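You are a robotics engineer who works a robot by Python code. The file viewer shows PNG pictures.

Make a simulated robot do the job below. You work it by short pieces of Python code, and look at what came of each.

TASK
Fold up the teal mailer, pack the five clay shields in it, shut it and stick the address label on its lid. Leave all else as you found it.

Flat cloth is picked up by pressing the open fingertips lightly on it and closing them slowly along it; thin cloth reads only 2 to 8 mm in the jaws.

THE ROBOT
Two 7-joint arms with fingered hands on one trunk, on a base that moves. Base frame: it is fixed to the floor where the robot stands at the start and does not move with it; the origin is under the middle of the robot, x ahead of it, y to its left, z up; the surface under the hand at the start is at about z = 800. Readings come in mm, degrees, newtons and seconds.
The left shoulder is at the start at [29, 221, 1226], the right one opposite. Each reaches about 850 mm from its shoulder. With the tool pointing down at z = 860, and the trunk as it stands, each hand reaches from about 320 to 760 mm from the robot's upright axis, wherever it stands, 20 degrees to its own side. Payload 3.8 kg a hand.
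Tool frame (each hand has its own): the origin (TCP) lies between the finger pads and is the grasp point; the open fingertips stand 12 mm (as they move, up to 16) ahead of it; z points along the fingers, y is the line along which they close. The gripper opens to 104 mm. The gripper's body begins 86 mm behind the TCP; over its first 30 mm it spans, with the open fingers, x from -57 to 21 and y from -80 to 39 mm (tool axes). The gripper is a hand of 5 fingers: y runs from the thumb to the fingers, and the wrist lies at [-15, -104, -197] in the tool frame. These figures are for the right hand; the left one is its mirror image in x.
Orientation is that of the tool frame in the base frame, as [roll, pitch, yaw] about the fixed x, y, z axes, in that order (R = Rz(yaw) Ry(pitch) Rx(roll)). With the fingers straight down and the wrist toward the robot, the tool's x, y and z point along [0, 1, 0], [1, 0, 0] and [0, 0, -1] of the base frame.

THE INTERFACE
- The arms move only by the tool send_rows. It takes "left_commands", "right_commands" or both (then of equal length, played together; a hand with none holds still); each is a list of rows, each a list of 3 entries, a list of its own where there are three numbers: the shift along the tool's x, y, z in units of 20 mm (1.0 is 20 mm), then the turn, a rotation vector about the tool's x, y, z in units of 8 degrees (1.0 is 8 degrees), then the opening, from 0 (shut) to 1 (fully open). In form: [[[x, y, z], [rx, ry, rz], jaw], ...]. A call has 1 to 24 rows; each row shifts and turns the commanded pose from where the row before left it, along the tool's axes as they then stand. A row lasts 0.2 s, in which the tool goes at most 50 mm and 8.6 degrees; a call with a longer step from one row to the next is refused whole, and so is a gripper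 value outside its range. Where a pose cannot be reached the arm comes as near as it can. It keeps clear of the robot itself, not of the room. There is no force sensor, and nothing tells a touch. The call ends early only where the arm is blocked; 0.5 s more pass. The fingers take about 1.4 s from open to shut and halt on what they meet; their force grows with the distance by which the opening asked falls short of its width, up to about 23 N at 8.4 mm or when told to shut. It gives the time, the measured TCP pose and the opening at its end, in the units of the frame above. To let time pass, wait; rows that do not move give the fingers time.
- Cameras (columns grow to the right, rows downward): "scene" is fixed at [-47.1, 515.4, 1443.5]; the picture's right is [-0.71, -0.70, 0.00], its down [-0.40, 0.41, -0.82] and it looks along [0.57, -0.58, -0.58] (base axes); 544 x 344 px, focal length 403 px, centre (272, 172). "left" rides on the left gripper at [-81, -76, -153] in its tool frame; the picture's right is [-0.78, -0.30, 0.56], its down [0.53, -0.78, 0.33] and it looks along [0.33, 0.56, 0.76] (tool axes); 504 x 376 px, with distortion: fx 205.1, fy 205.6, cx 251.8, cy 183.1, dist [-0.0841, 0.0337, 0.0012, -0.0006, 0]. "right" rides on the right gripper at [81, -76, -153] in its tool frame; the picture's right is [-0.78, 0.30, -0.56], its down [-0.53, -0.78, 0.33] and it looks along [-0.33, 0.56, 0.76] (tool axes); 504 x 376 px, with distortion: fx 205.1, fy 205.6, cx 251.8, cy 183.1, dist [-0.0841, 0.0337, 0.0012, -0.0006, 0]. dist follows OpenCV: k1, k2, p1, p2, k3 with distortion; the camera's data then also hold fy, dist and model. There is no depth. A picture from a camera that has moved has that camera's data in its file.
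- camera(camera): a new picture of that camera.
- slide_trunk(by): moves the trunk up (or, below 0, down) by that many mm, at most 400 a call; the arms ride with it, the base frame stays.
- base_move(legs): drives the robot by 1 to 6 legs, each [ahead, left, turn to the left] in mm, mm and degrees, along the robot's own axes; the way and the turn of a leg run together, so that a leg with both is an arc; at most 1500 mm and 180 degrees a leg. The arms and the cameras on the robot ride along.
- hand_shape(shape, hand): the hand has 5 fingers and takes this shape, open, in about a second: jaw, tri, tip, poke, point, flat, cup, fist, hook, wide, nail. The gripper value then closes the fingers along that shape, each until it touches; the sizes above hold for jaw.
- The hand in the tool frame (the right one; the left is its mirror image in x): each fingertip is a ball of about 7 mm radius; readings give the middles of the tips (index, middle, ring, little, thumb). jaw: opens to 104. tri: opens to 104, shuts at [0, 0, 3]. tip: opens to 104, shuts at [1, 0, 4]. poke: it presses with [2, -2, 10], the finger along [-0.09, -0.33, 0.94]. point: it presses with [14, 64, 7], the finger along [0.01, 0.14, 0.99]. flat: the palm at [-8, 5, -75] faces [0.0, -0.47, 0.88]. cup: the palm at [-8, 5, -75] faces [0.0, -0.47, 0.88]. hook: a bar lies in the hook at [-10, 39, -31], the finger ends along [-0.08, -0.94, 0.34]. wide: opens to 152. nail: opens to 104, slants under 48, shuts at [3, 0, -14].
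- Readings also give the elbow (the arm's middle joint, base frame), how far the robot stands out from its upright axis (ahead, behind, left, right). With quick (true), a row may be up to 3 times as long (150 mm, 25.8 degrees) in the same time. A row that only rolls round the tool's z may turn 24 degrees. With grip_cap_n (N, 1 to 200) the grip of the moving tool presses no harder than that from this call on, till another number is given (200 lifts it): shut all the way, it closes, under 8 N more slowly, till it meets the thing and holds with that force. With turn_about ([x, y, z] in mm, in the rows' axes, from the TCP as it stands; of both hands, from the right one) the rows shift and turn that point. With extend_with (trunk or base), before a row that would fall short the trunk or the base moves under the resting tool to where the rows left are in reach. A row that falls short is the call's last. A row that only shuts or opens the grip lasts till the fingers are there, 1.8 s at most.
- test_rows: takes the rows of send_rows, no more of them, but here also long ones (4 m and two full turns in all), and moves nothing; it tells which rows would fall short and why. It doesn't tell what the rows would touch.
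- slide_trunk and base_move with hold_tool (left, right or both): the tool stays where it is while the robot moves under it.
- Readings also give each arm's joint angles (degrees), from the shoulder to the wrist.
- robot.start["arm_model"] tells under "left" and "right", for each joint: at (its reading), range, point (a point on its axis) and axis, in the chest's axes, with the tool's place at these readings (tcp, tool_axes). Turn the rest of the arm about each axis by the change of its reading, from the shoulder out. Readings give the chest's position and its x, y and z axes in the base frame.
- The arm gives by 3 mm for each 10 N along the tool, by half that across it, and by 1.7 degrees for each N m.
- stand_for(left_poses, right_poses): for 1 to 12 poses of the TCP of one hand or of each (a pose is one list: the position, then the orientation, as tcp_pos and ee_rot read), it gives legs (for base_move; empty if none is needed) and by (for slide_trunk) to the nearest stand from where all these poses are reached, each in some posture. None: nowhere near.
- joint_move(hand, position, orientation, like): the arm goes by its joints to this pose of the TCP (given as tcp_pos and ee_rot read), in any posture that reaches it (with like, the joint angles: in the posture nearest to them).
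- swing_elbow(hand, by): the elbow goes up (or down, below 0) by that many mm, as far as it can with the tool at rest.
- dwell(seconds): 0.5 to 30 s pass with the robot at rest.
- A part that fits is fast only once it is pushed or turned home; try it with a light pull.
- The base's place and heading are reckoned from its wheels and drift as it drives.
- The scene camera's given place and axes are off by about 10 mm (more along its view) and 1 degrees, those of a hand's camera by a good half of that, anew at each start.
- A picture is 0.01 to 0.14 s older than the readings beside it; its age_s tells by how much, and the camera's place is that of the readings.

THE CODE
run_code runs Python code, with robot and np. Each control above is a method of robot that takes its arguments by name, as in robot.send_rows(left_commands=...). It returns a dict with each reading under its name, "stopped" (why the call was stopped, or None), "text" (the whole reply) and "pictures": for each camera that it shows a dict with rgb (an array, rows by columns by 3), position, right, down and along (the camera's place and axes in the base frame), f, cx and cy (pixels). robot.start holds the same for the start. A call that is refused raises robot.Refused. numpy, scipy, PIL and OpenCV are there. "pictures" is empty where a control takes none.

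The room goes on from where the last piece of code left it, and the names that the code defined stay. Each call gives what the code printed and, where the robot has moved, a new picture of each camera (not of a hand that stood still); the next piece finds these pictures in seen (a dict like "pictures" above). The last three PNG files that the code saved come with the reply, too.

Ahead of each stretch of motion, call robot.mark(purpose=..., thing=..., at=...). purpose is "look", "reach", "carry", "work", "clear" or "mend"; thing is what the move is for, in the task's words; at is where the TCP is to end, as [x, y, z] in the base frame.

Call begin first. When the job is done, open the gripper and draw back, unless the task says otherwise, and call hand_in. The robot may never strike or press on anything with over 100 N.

Request:
begin()

```text
The code runs in /workdir/runs/start0.
t: 0.0
left_tcp_pos: [601.0, 116.7, 1059.5]
left_ee_rot: [-180.0, 0.0, 90.0]
left_finger_gap: 103.5
left_shape: jaw
left_fingertips: [[-5.7, 57.9, 2.9], [11.3, 58.0, 3.8], [27.5, 59.7, -0.6], [42.9, 57.6, -18.7], [-0.3, -59.2, 1.8]]
left_joint angles: [56.2, 15.2, -29.9, 91.2, 20.7, -97.1, 29.3]
left_elbow: [271.0, 287.4, 1073.2]
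right_tcp_pos: [447.1, -297.6, 1015.6]
right_ee_rot: [180.0, 0.0, 90.0]
right_finger_gap: 103.5
right_shape: jaw
right_fingertips: [[6.5, 57.9, 3.1], [-10.7, 58.7, 4.3], [-28.2, 59.3, -0.2], [-43.9, 57.2, -18.9], [0.3, -59.3, 1.6]]
right_joint angles: [-12.0, 112.9, 6.0, 128.2, 67.2, -43.8, 60.4]
right_elbow: [87.0, -486.4, 1331.0]
trunk travel left (down, up): [-299.0, 157.0]
robot x, y, heading: [-1.1, 2.3, 0.1]
stands out: [677.0, 324.0, 355.0, 568.0]
chest position: [-11.2, -0.3, 1227.8]
chest axes: [[0.9978, 0.0, -0.0666], [0.0, 1.0, 0.0001], [0.0666, -0.0001, 0.9978]]
at 0 s; pictures: scene, right, left
```

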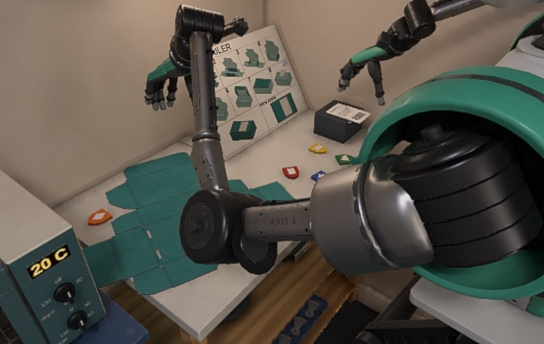

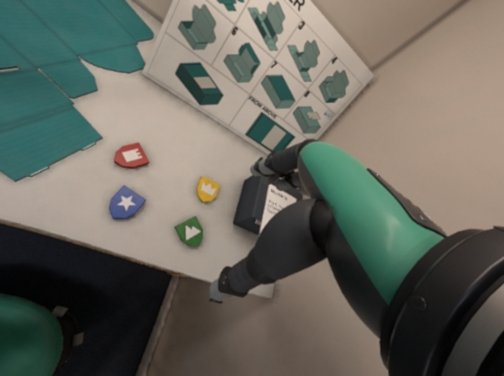

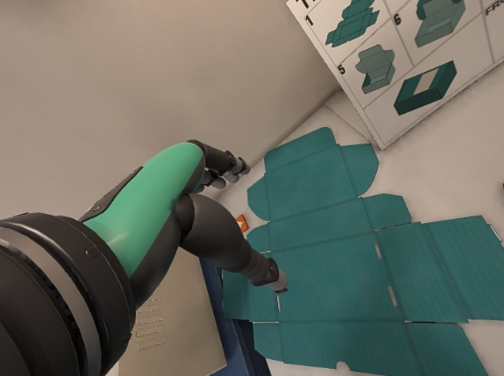

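```python
from PIL import Image
import cv2, pprint
st=robot.start
for k,v in st.items():
    if k not in('pictures',): print(k, v if k!='text' else '')
for c,p in st['pictures'].items():
    print(c,{k:v for k,v in p.items() if k!='rgb'})
    Image.fromarray(p['rgb']).resize((p['rgb'].shape[1]*3,p['rgb'].shape[0]*3),Image.LANCZOS).save(f'{c}0.png')
```

```text
stopped None
text 
t 0.0
left_tcp_pos [601.0, 116.7, 1059.5]
left_ee_rot [-180.0, 0.0, 90.0]
left_finger_gap 103.5
left_shape jaw
left_fingertips [[-5.7, 57.9, 2.9], [11.3, 58.0, 3.8], [27.5, 59.7, -0.6], [42.9, 57.6, -18.7], [-0.3, -59.2, 1.8]]
left_joint angles [56.2, 15.2, -29.9, 91.2, 20.7, -97.1, 29.3]
left_elbow [271.0, 287.4, 1073.2]
right_tcp_pos [447.1, -297.6, 1015.6]
right_ee_rot [180.0, 0.0, 90.0]
right_finger_gap 103.5
right_shape jaw
right_fingertips [[6.5, 57.9, 3.1], [-10.7, 58.7, 4.3], [-28.2, 59.3, -0.2], [-43.9, 57.2, -18.9], [0.3, -59.3, 1.6]]
right_joint angles [-12.0, 112.9, 6.0, 128.2, 67.2, -43.8, 60.4]
right_elbow [87.0, -486.4, 1331.0]
trunk travel left (down, up) [-299.0, 157.0]
robot x, y, heading [-1.1, 2.3, 0.1]
stands out [677.0, 324.0, 355.0, 568.0]
chest position [-11.2, -0.3, 1227.8]
chest axes [[0.9978, 0.0, -0.0666], [0.0, 1.0, 0.0001], [0.0666, -0.0001, 0.9978]]
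arm_model {'left': {'at': [56.16, 15.18, -29.88, 91.17, 20.71, -97.06, 29.34], 'range': [[-66.0, 170.0], [-23.0, 147.0], [-147.0, 147.0], [2.0, 144.0], [-164.0, 164.0], [-115.0, 115.0], [-172.0, 172.0]], 'point': [[39.7, 152.2, 0.2], [39.7, 221.2, 0.2], [110.0, 244.1, -46.8], [291.3, 283.4, -137.5], [375.7, 239.9, -83.9], [503.8, 131.5, 63.0], [539.8, 131.5, 21.4]], 'axis': [[0.0, -1.0, 0.0001], [0.5567, 0.0001, 0.8307], [-0.8017, -0.2618, 0.5373], [-0.0887, -0.8369, -0.5402], [-0.5746, 0.486, -0.6585], [-0.3707, -0.8719, -0.32], [-0.6535, 0.0, 0.7569]], 'slides': [False, False, False, False, False, False, False], 'tcp': [621.2, 116.4, -126.9], 'tool_axes': [[-0.0002, 1.0, -0.0002], [0.9978, 0.0002, 0.0664], [0.0664, -0.0002, -0.9978]]}, 'right': {'at': [-11.95, 112.88, 6.05, 128.25, 67.15, -43.85, 60.45], 'range': [[-66.0, 170.0], [-23.0, 147.0], [-147.0, 147.0], [2.0, 144.0], [-164.0, 164.0], [-115.0, 115.0], [-172.0, 172.0]], 'point': [[39.7, -152.0, 0.3], [39.7, -221.0, 0.3], [46.8, -301.7, 33.6], [92.6, -488.8, 108.1], [189.3, -446.3, 81.1], [352.1, -311.9, 9.1], [388.0, -311.9, -32.5]], 'axis': [[0.0, -1.0, 0.0001], [-0.9784, 0.0, 0.2069], [0.0804, -0.9213, 0.3805], [0.0864, 0.3867, 0.9181], [0.7301, 0.6025, -0.3225], [0.6583, -0.4932, 0.5687], [0.6537, -0.0002, -0.7568]], 'slides': [False, False, False, False, False, False, False], 'tcp': [469.4, -296.9, -180.7], 'tool_axes': [[0.0002, 1.0, -0.0001], [0.9978, -0.0002, 0.0666], [0.0666, -0.0001, -0.9978]]}}
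scene {'position': array([ -47.1,  515.4, 1443.5]), 'right': array([-0.715 , -0.6992,  0.    ]), 'down': array([-0.4028,  0.4119, -0.8174]), 'along': array([ 0.5715, -0.5844, -0.5761]), 'f': 403.1, 'cx': 272.0, 'cy': 172.0, 'age_s': 0.049}
right {'position': array([ 369.7, -215.9, 1169.3]), 'right': array([ 0.2971, -0.7764,  0.5559]), 'down': array([-0.7775, -0.5346, -0.3312]), 'along': array([ 0.5543, -0.3338, -0.7625]), 'f': 205.1, 'cx': 251.8, 'cy': 183.1, 'fy': 205.6, 'dist': array([-0.0841,  0.0337,  0.0012, -0.0006,  0.    ]), 'model': 'radial', 'age_s': 0.051}
left {'position': array([ 524.9,   35.6, 1212.5]), 'right': array([-0.295 , -0.7759, -0.5577]), 'down': array([-0.7769,  0.5346, -0.3329]), 'along': array([ 0.5564,  0.3351, -0.7604]), 'f': 205.1, 'cx': 251.8, 'cy': 183.1, 'fy': 205.6, 'dist': array([-0.0841,  0.0337,  0.0012, -0.0006,  0.    ]), 'model': 'radial', 'age_s': 0.051}
at 0 s; pictures: scene0.png, right0.png, left0.png
```

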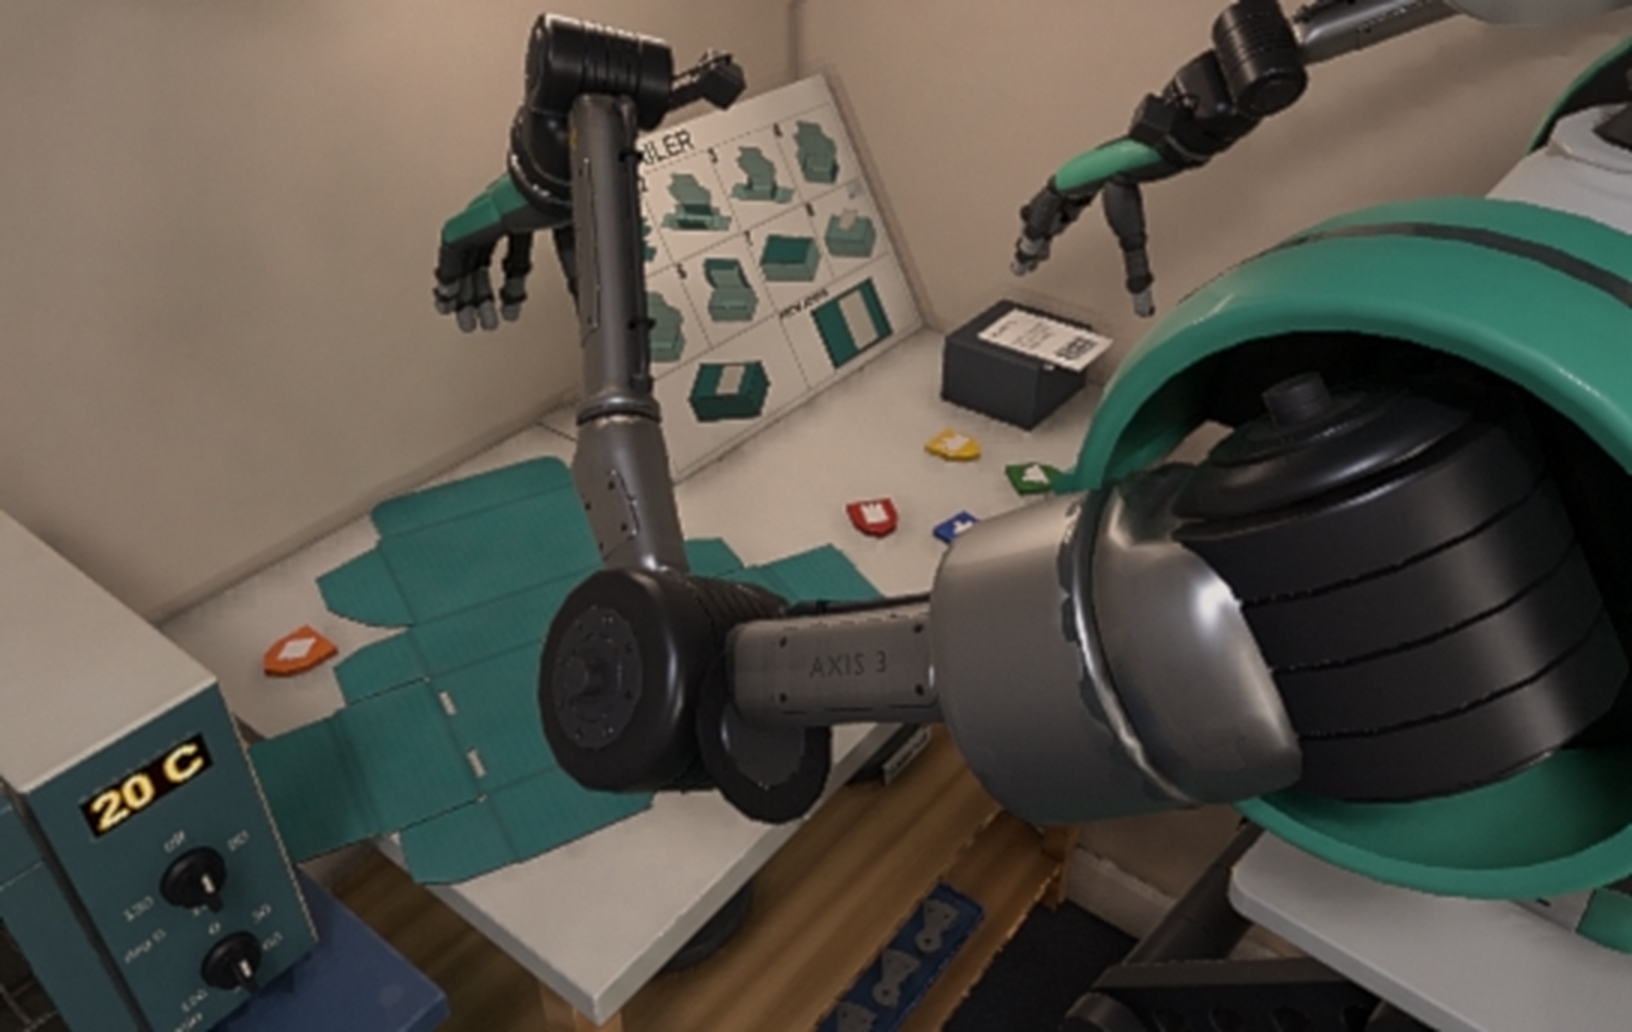

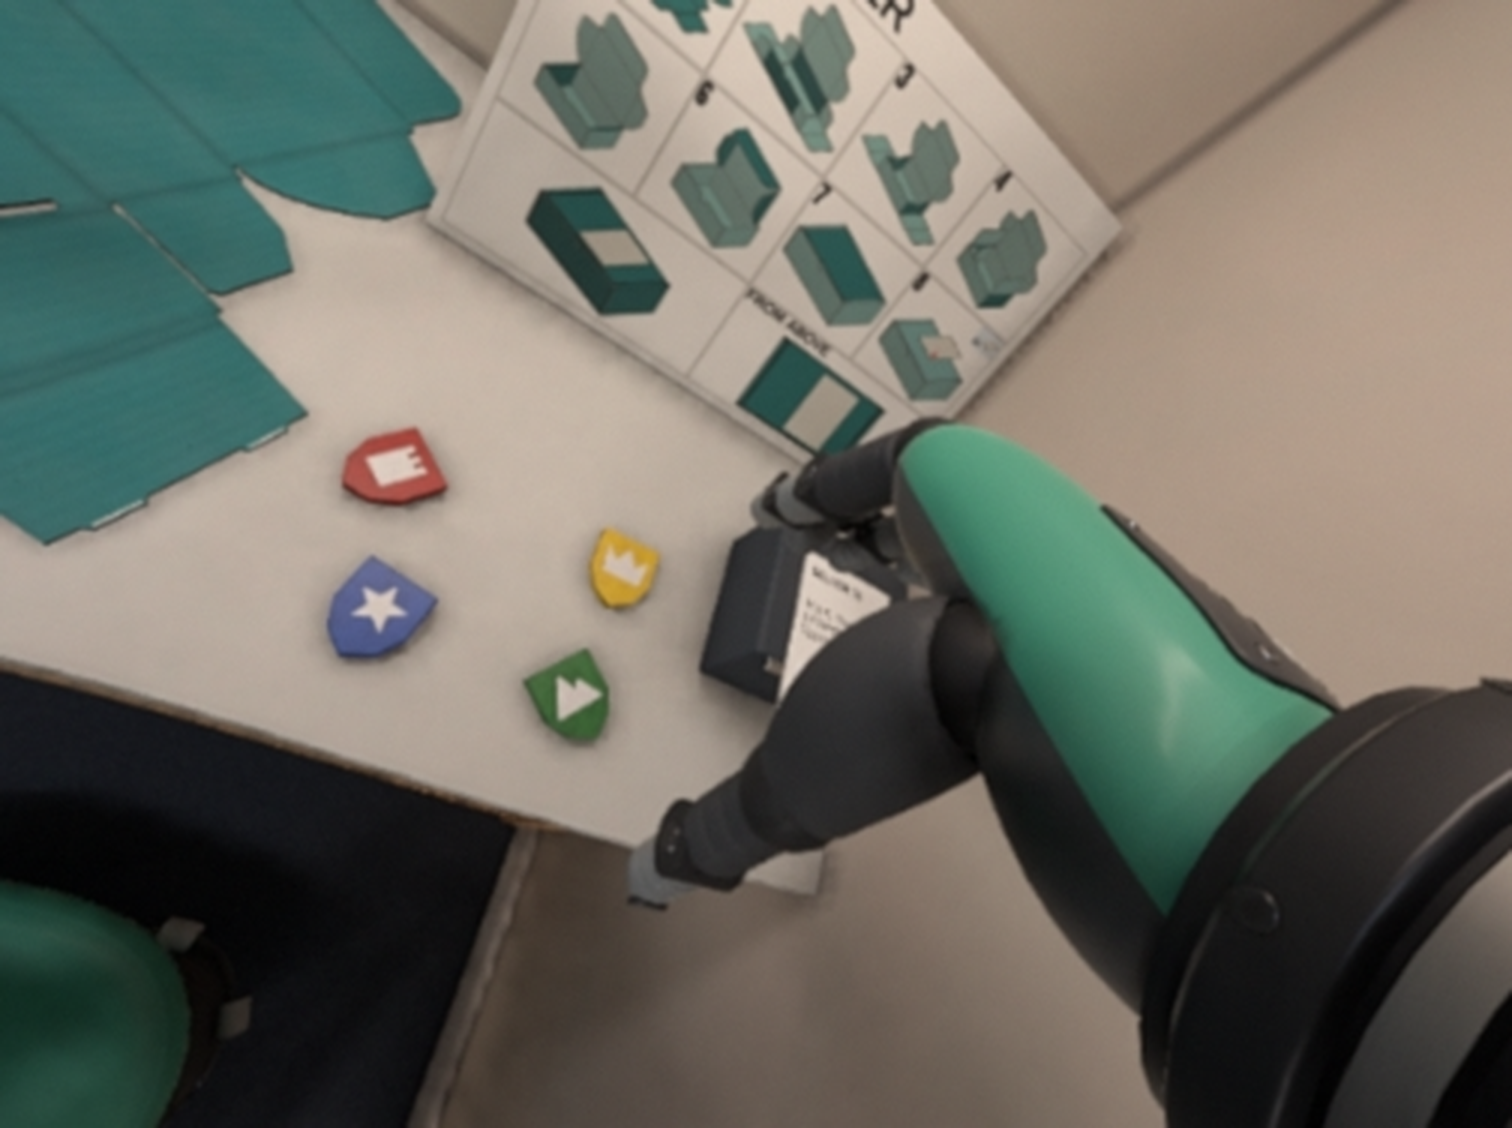

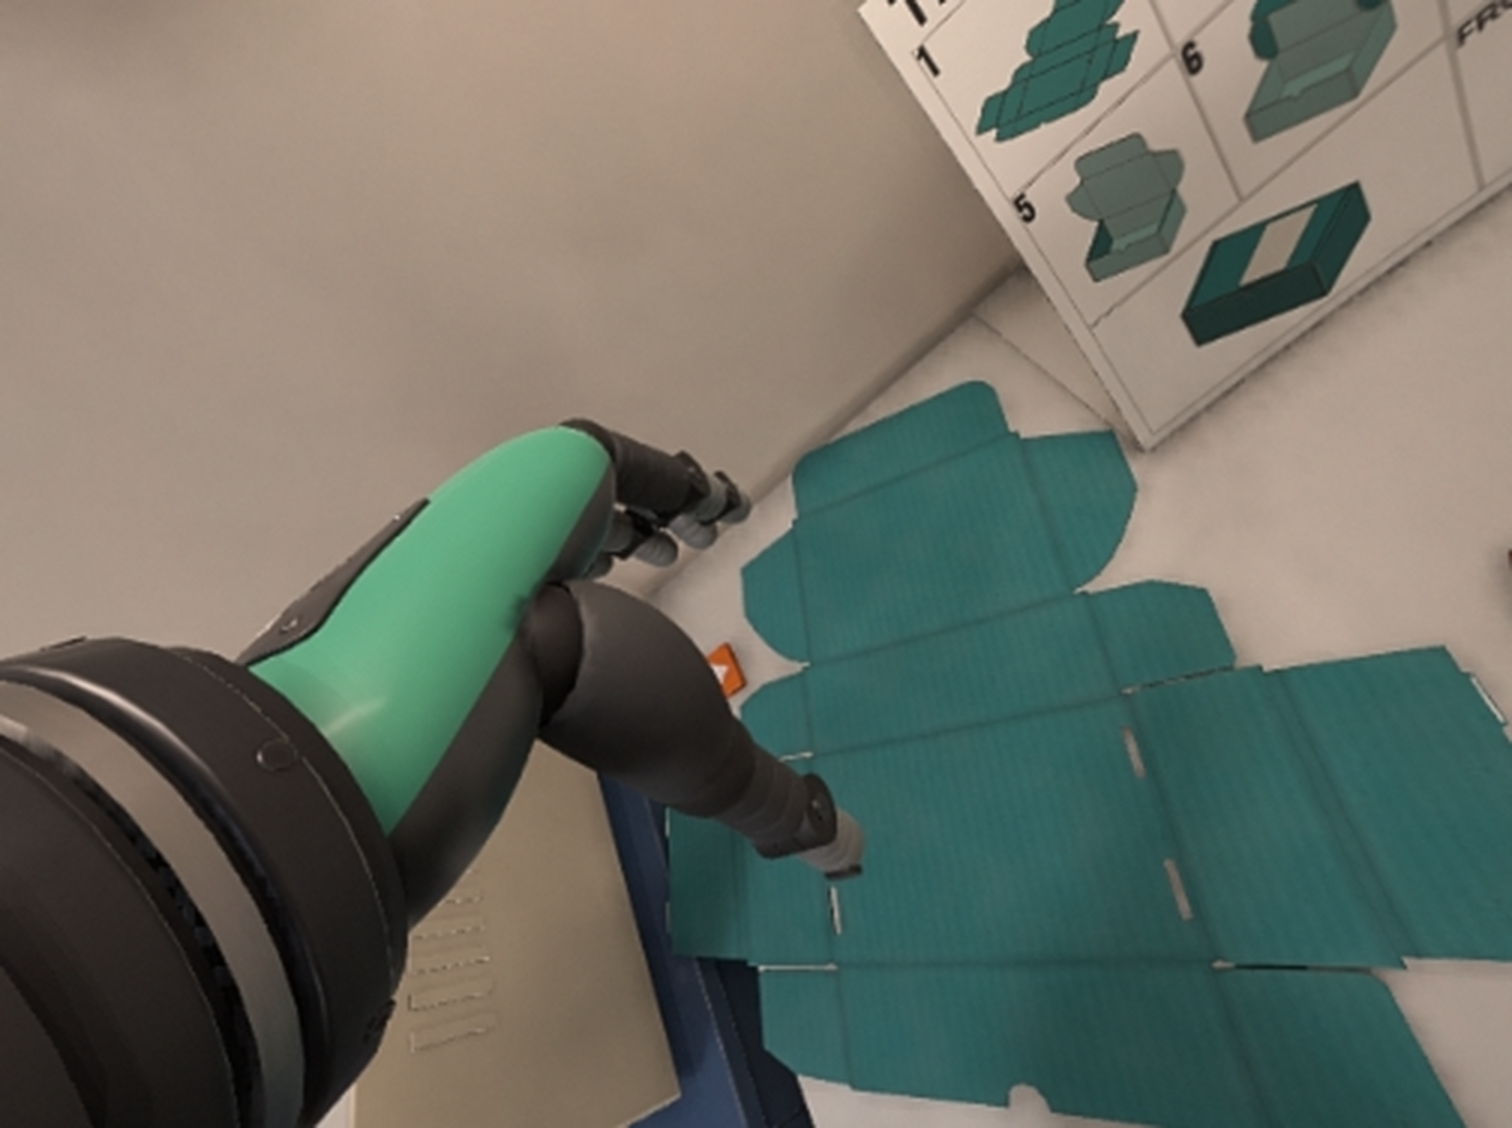

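```python
from scipy.spatial.transform import Rotation as Rot
from PIL import ImageDraw
def proj(p,P):
    P=np.asarray(P,float); d=P-p['position']
    x=d@p['right']; y=d@p['down']; z=d@p['along']
    zz=np.where(z>1e-3,z,np.nan)
    x=x/zz;y=y/zz
    if 'dist' in p:
        k1,k2,p1,p2,k3=p['dist']; r2=x*x+y*y
        rad=1+k1*r2+k2*r2*r2+k3*r2**3
        x,y=x*rad+2*p1*x*y+p2*(r2+2*x*x), y*rad+p1*(r2+2*y*y)+2*p2*x*y
    return np.stack([p['cx']+p['f']*x,p['cy']+p.get('fy',p['f'])*y],-1)
def ray(p,u,v):
    x=(u-p['cx'])/p['f']; y=(v-p['cy'])/p.get('fy',p['f'])
    if 'dist' in p:
        K=np.array([[p['f'],0,p['cx']],[0,p['fy'],p['cy']],[0,0,1.]])
        x,y=cv2.undistortPointsIter(np.array([[[u,v]]],float),K,np.array(p['dist']),None,None,(3,50,1e-9))[0,0]
    d=x*p['right']+y*p['down']+p['along']; return d/np.linalg.norm(d)
def hit(p,u,v,z=800):
    d=ray(p,u,v); return p['position']+d*(z-p['position'][2])/d[2]
def tri(obs):
    A=np.zeros((3,3));b=np.zeros(3)
    for p,u,v in obs:
        d=ray(p,u,v);M=np.eye(3)-np.outer(d,d);A+=M;b+=M@p['position']
    X=np.linalg.solve(A,b)
    return X,[float(np.linalg.norm(np.cross(X-p['position'],ray(p,u,v)))) for p,u,v in obs]
def ortho(p,z=800,xr=(250,950),yr=(-500,500),s=1.5,grid=50,name=None):
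    xs=np.arange(xr[1],xr[0],-1/s); ys=np.arange(yr[1],yr[0],-1/s)
    X,Y=np.meshgrid(xs,ys,indexing='ij')
    uv=proj(p,np.stack([X,Y,np.full_like(X,z)],-1)).astype(np.float32)
    uv=np.nan_to_num(uv,nan=-100)
    im=cv2.remap(p['rgb'],uv[...,0],uv[...,1],cv2.INTER_CUBIC)
    im=Image.fromarray(im)
    if grid:
        d=ImageDraw.Draw(im,'RGBA')
        for x in range(int(np.ceil(xr[0]/grid)*grid),int(xr[1])+1,grid):
            r=(xr[1]-x)*s; d.line([(0,r),(im.size[0],r)],fill=(255,255,0,70)); d.text((2,r),str(x),fill=(255,0,0,255))
        for y in range(int(np.ceil(yr[0]/grid)*grid),int(yr[1])+1,grid):
            c=(yr[1]-y)*s; d.line([(c,0),(c,im.size[1])],fill=(255,255,0,70)); d.text((c+2,2),str(y),fill=(255,0,0,255))
    if name: im.save(name)
    return im
P0=st['pictures']
for c in P0: ortho(P0[c],name=f'o_{c}.png',xr=(250,1000),yr=(-550,550),s=1.4)
```

```text
at 0 s; pictures: o_scene.png, o_right.png, o_left.png
```

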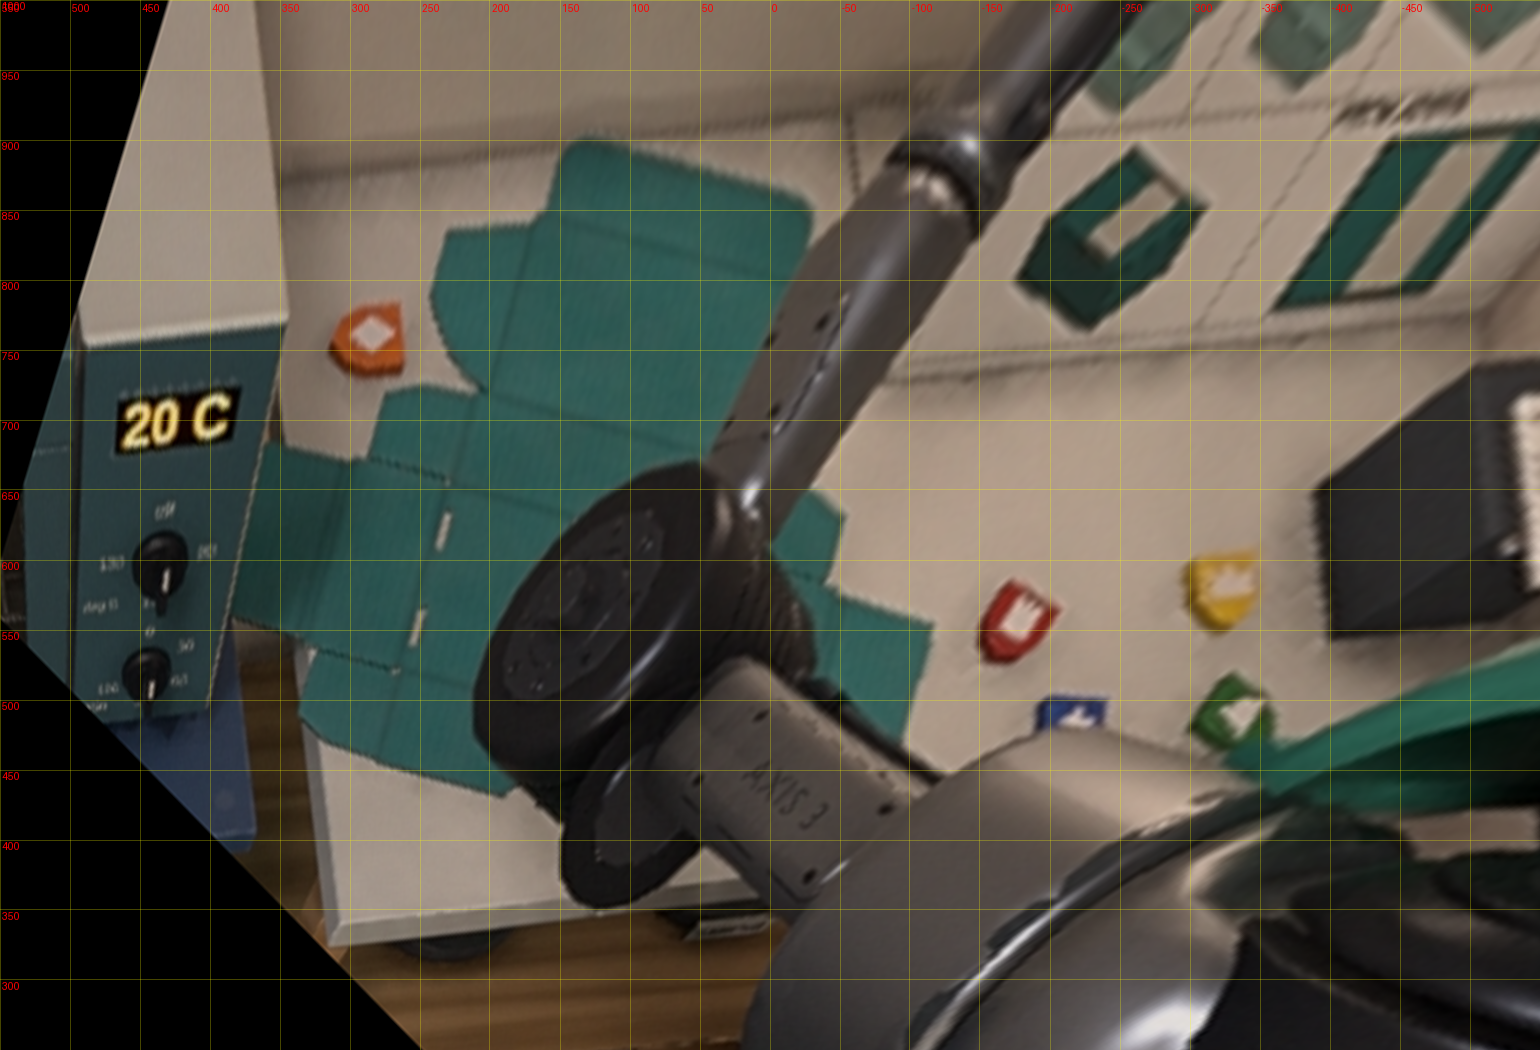

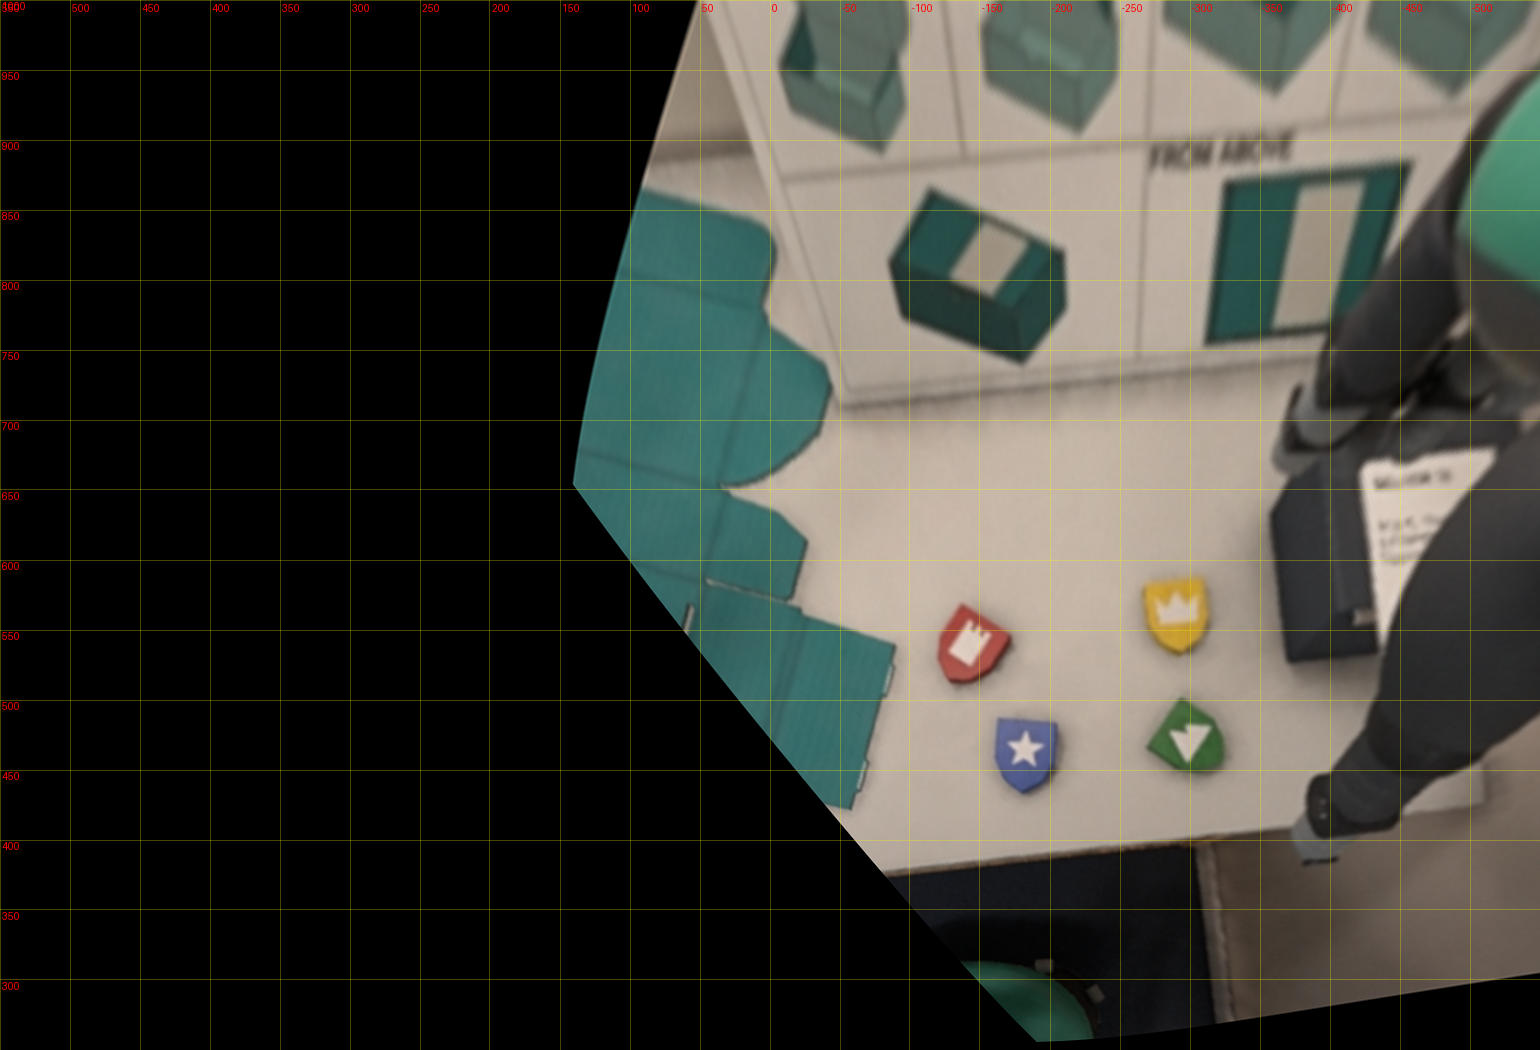

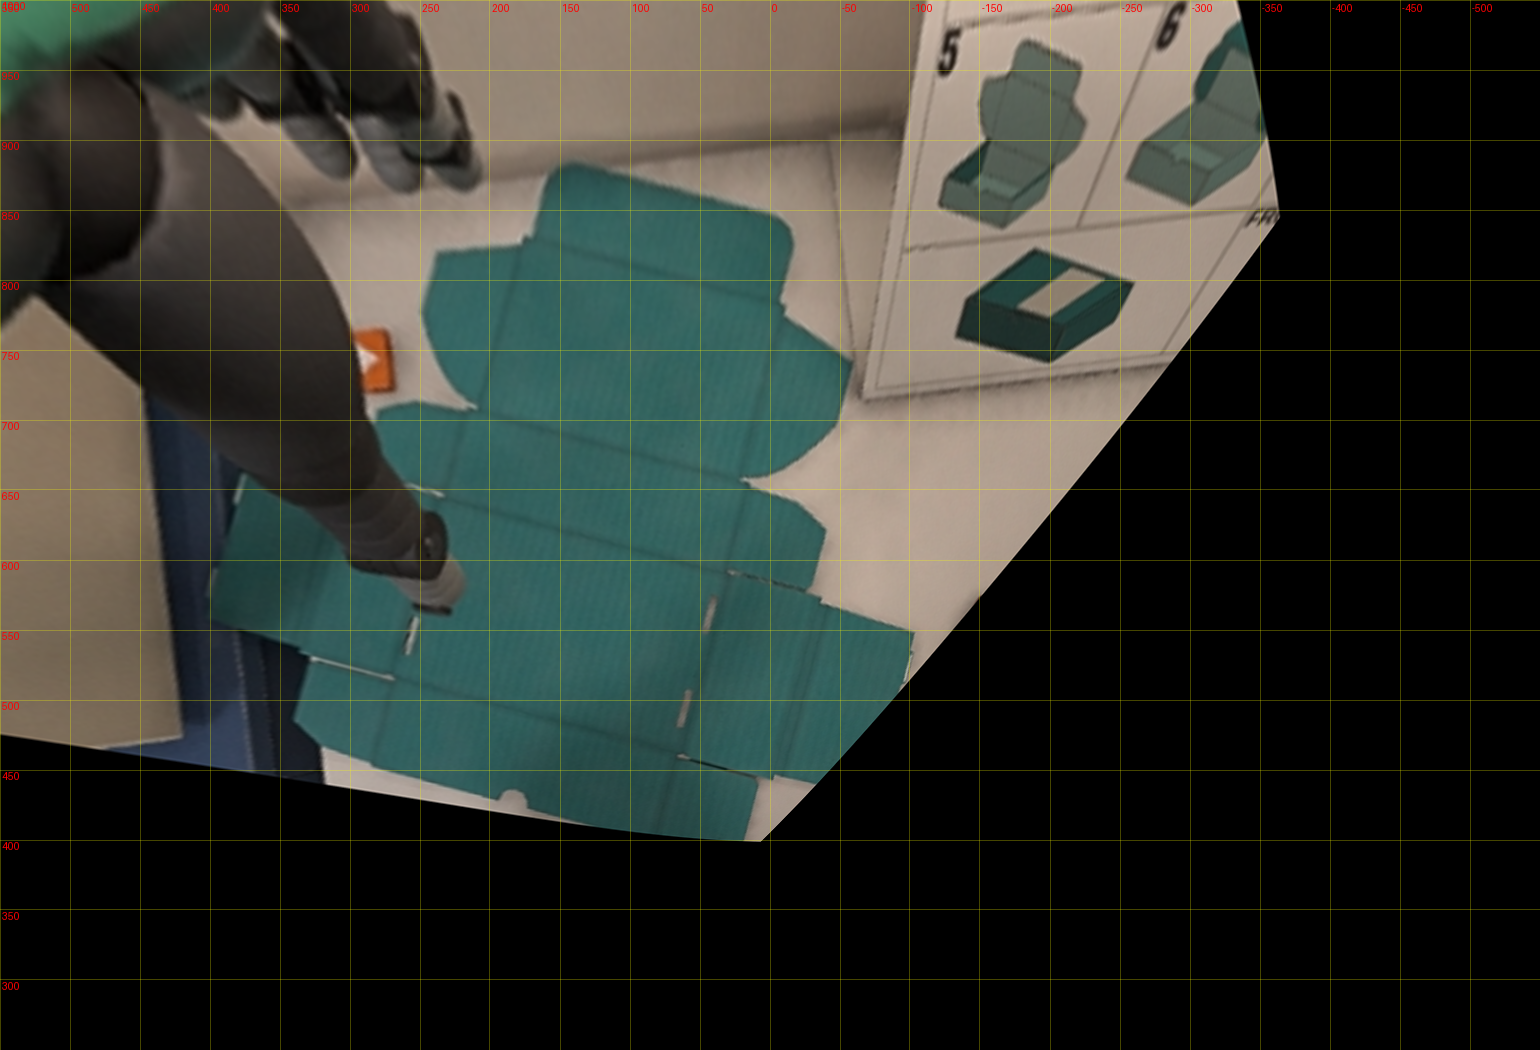

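```python
def crop(p,box,s=6,name='c.png',grid=10):
    im=Image.fromarray(p['rgb']).crop(box); im=im.resize((im.size[0]*s,im.size[1]*s),Image.BICUBIC)
    if grid:
        d=ImageDraw.Draw(im,'RGBA')
        for u in range(int(np.ceil(box[0]/grid)*grid),box[2],grid):
            c=(u-box[0]+.5)*s; d.line([(c,0),(c,8)],fill=(255,255,0,255)); 
            if u%(2*grid)==0:d.text((c+2,8),str(u),fill=(255,255,0,255))
        for v in range(int(np.ceil(box[1]/grid)*grid),box[3],grid):
            c=(v-box[1]+.5)*s; d.line([(0,c),(8,c)],fill=(255,255,0,255)); 
            if v%(2*grid)==0:d.text((10,c),str(v),fill=(255,255,0,255))
    if name: im.save(name)
    return im
# card rectification from right cam
p=P0['right']
src=np.float32([[430/3,222/3],[895/3,470/3],[1122/3,230/3],[680/3,-260/3]])
crop(P0['right'],(140,0,380,170),6,'c1.png')
crop(P0['scene'],(205,20,385,165),8,'c2.png')
crop(P0['left'],(280,0,504,160),6,'c3.png')
```

```text
at 0 s; pictures: c1.png, c2.png, c3.png
```

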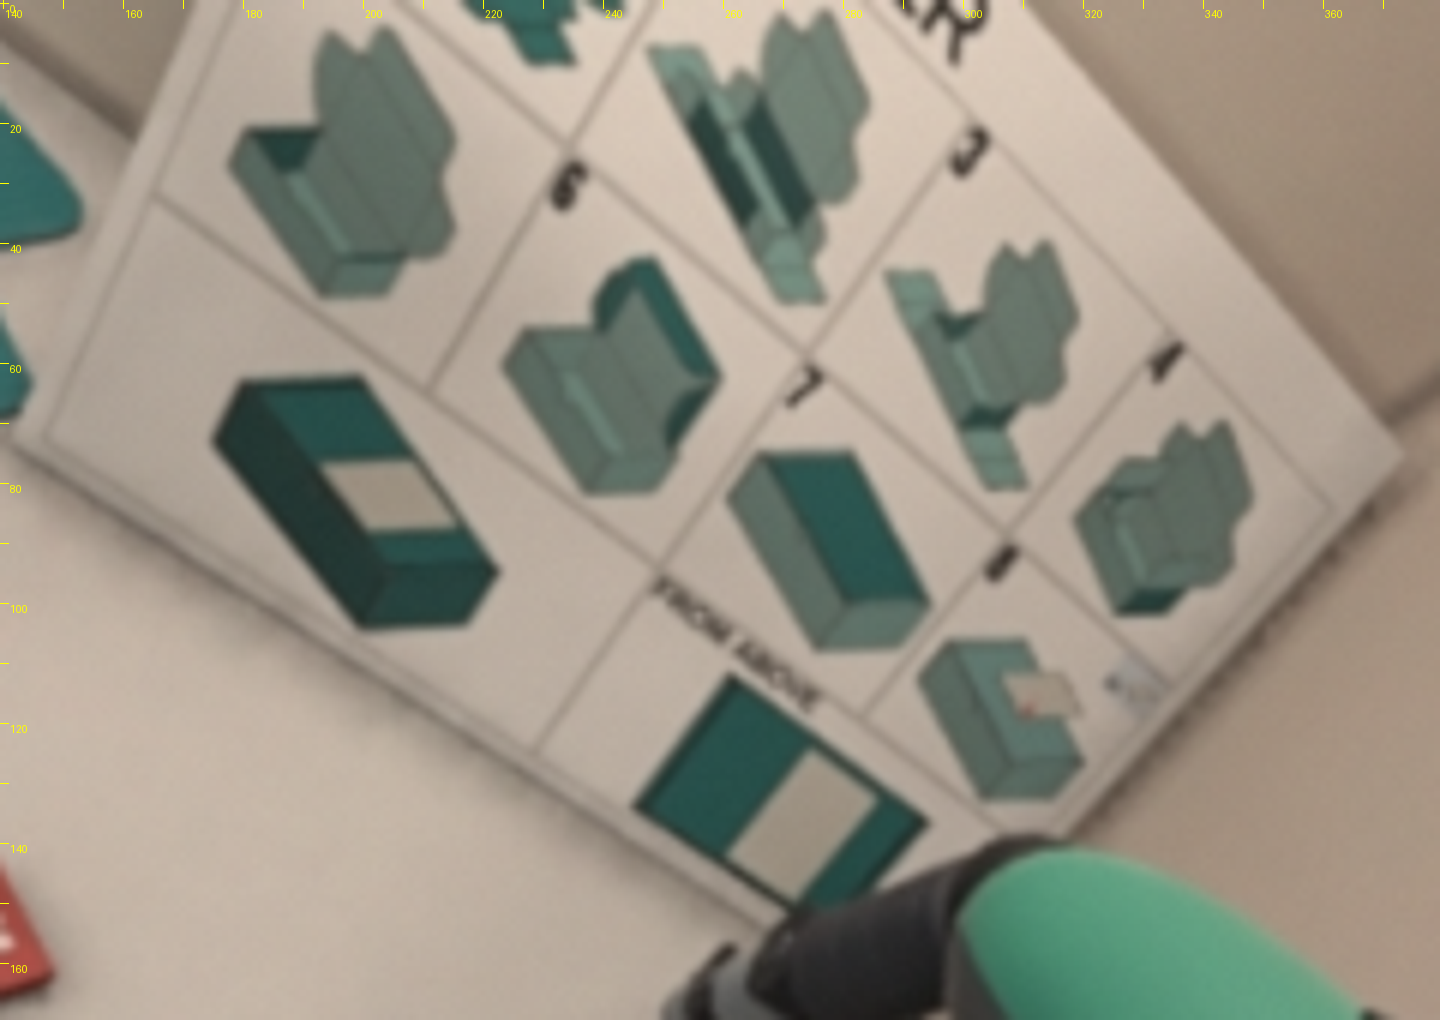

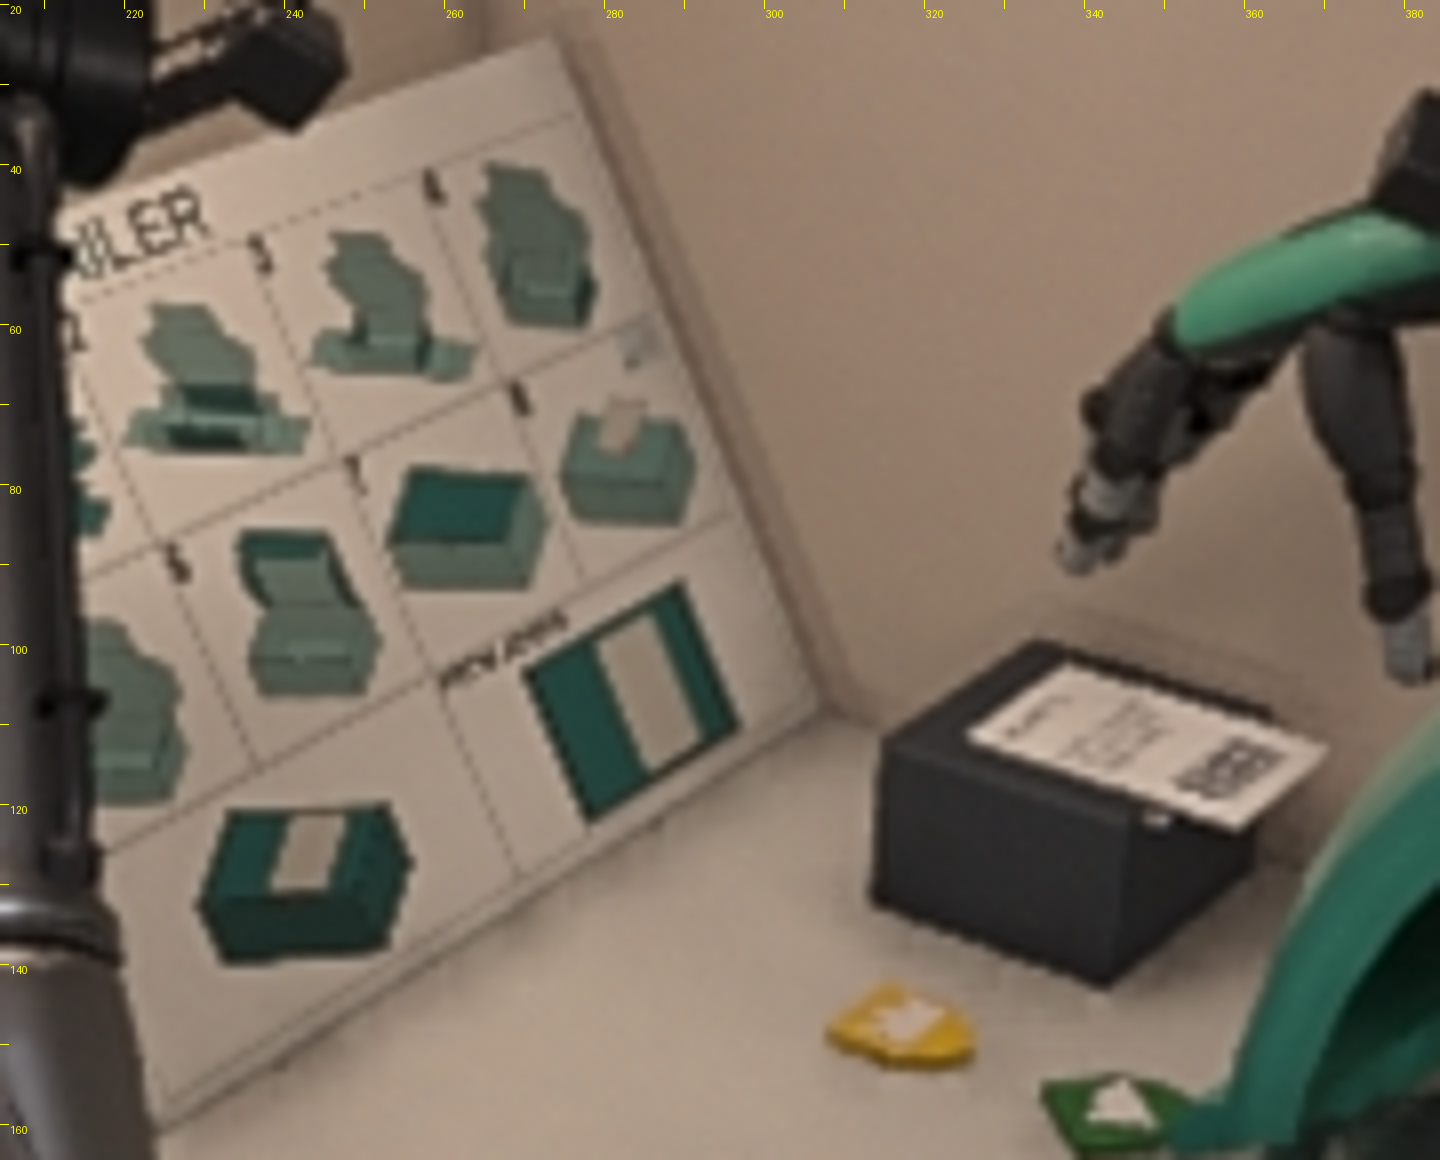

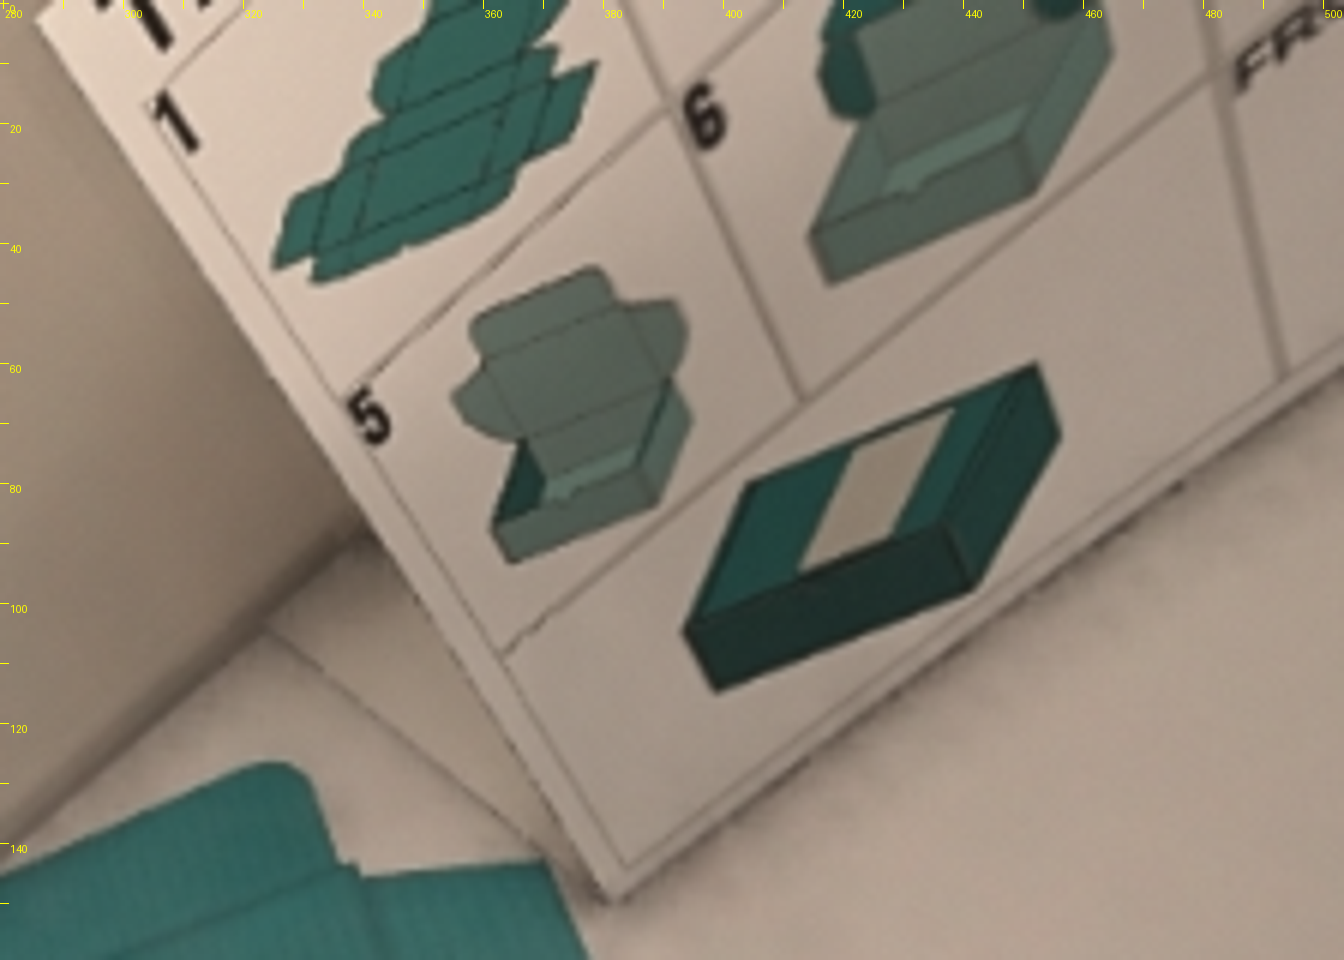

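```python
def enh(p,gain=1.0,gamma=0.7):
    q=dict(p); q['rgb']=(np.clip((p['rgb']/255.*gain)**gamma,0,1)*255).astype(np.uint8); return q
crop(enh(P0['left'],1.3),(215,115,504,376),5,'c1.png')
crop(enh(P0['scene'],1.3),(70,140,340,344),6,'c2.png')
crop(enh(P0['right'],1.1),(0,0,250,260),5,'c3.png')
```

```text
at 0 s; pictures: c1.png, c2.png, c3.png
```

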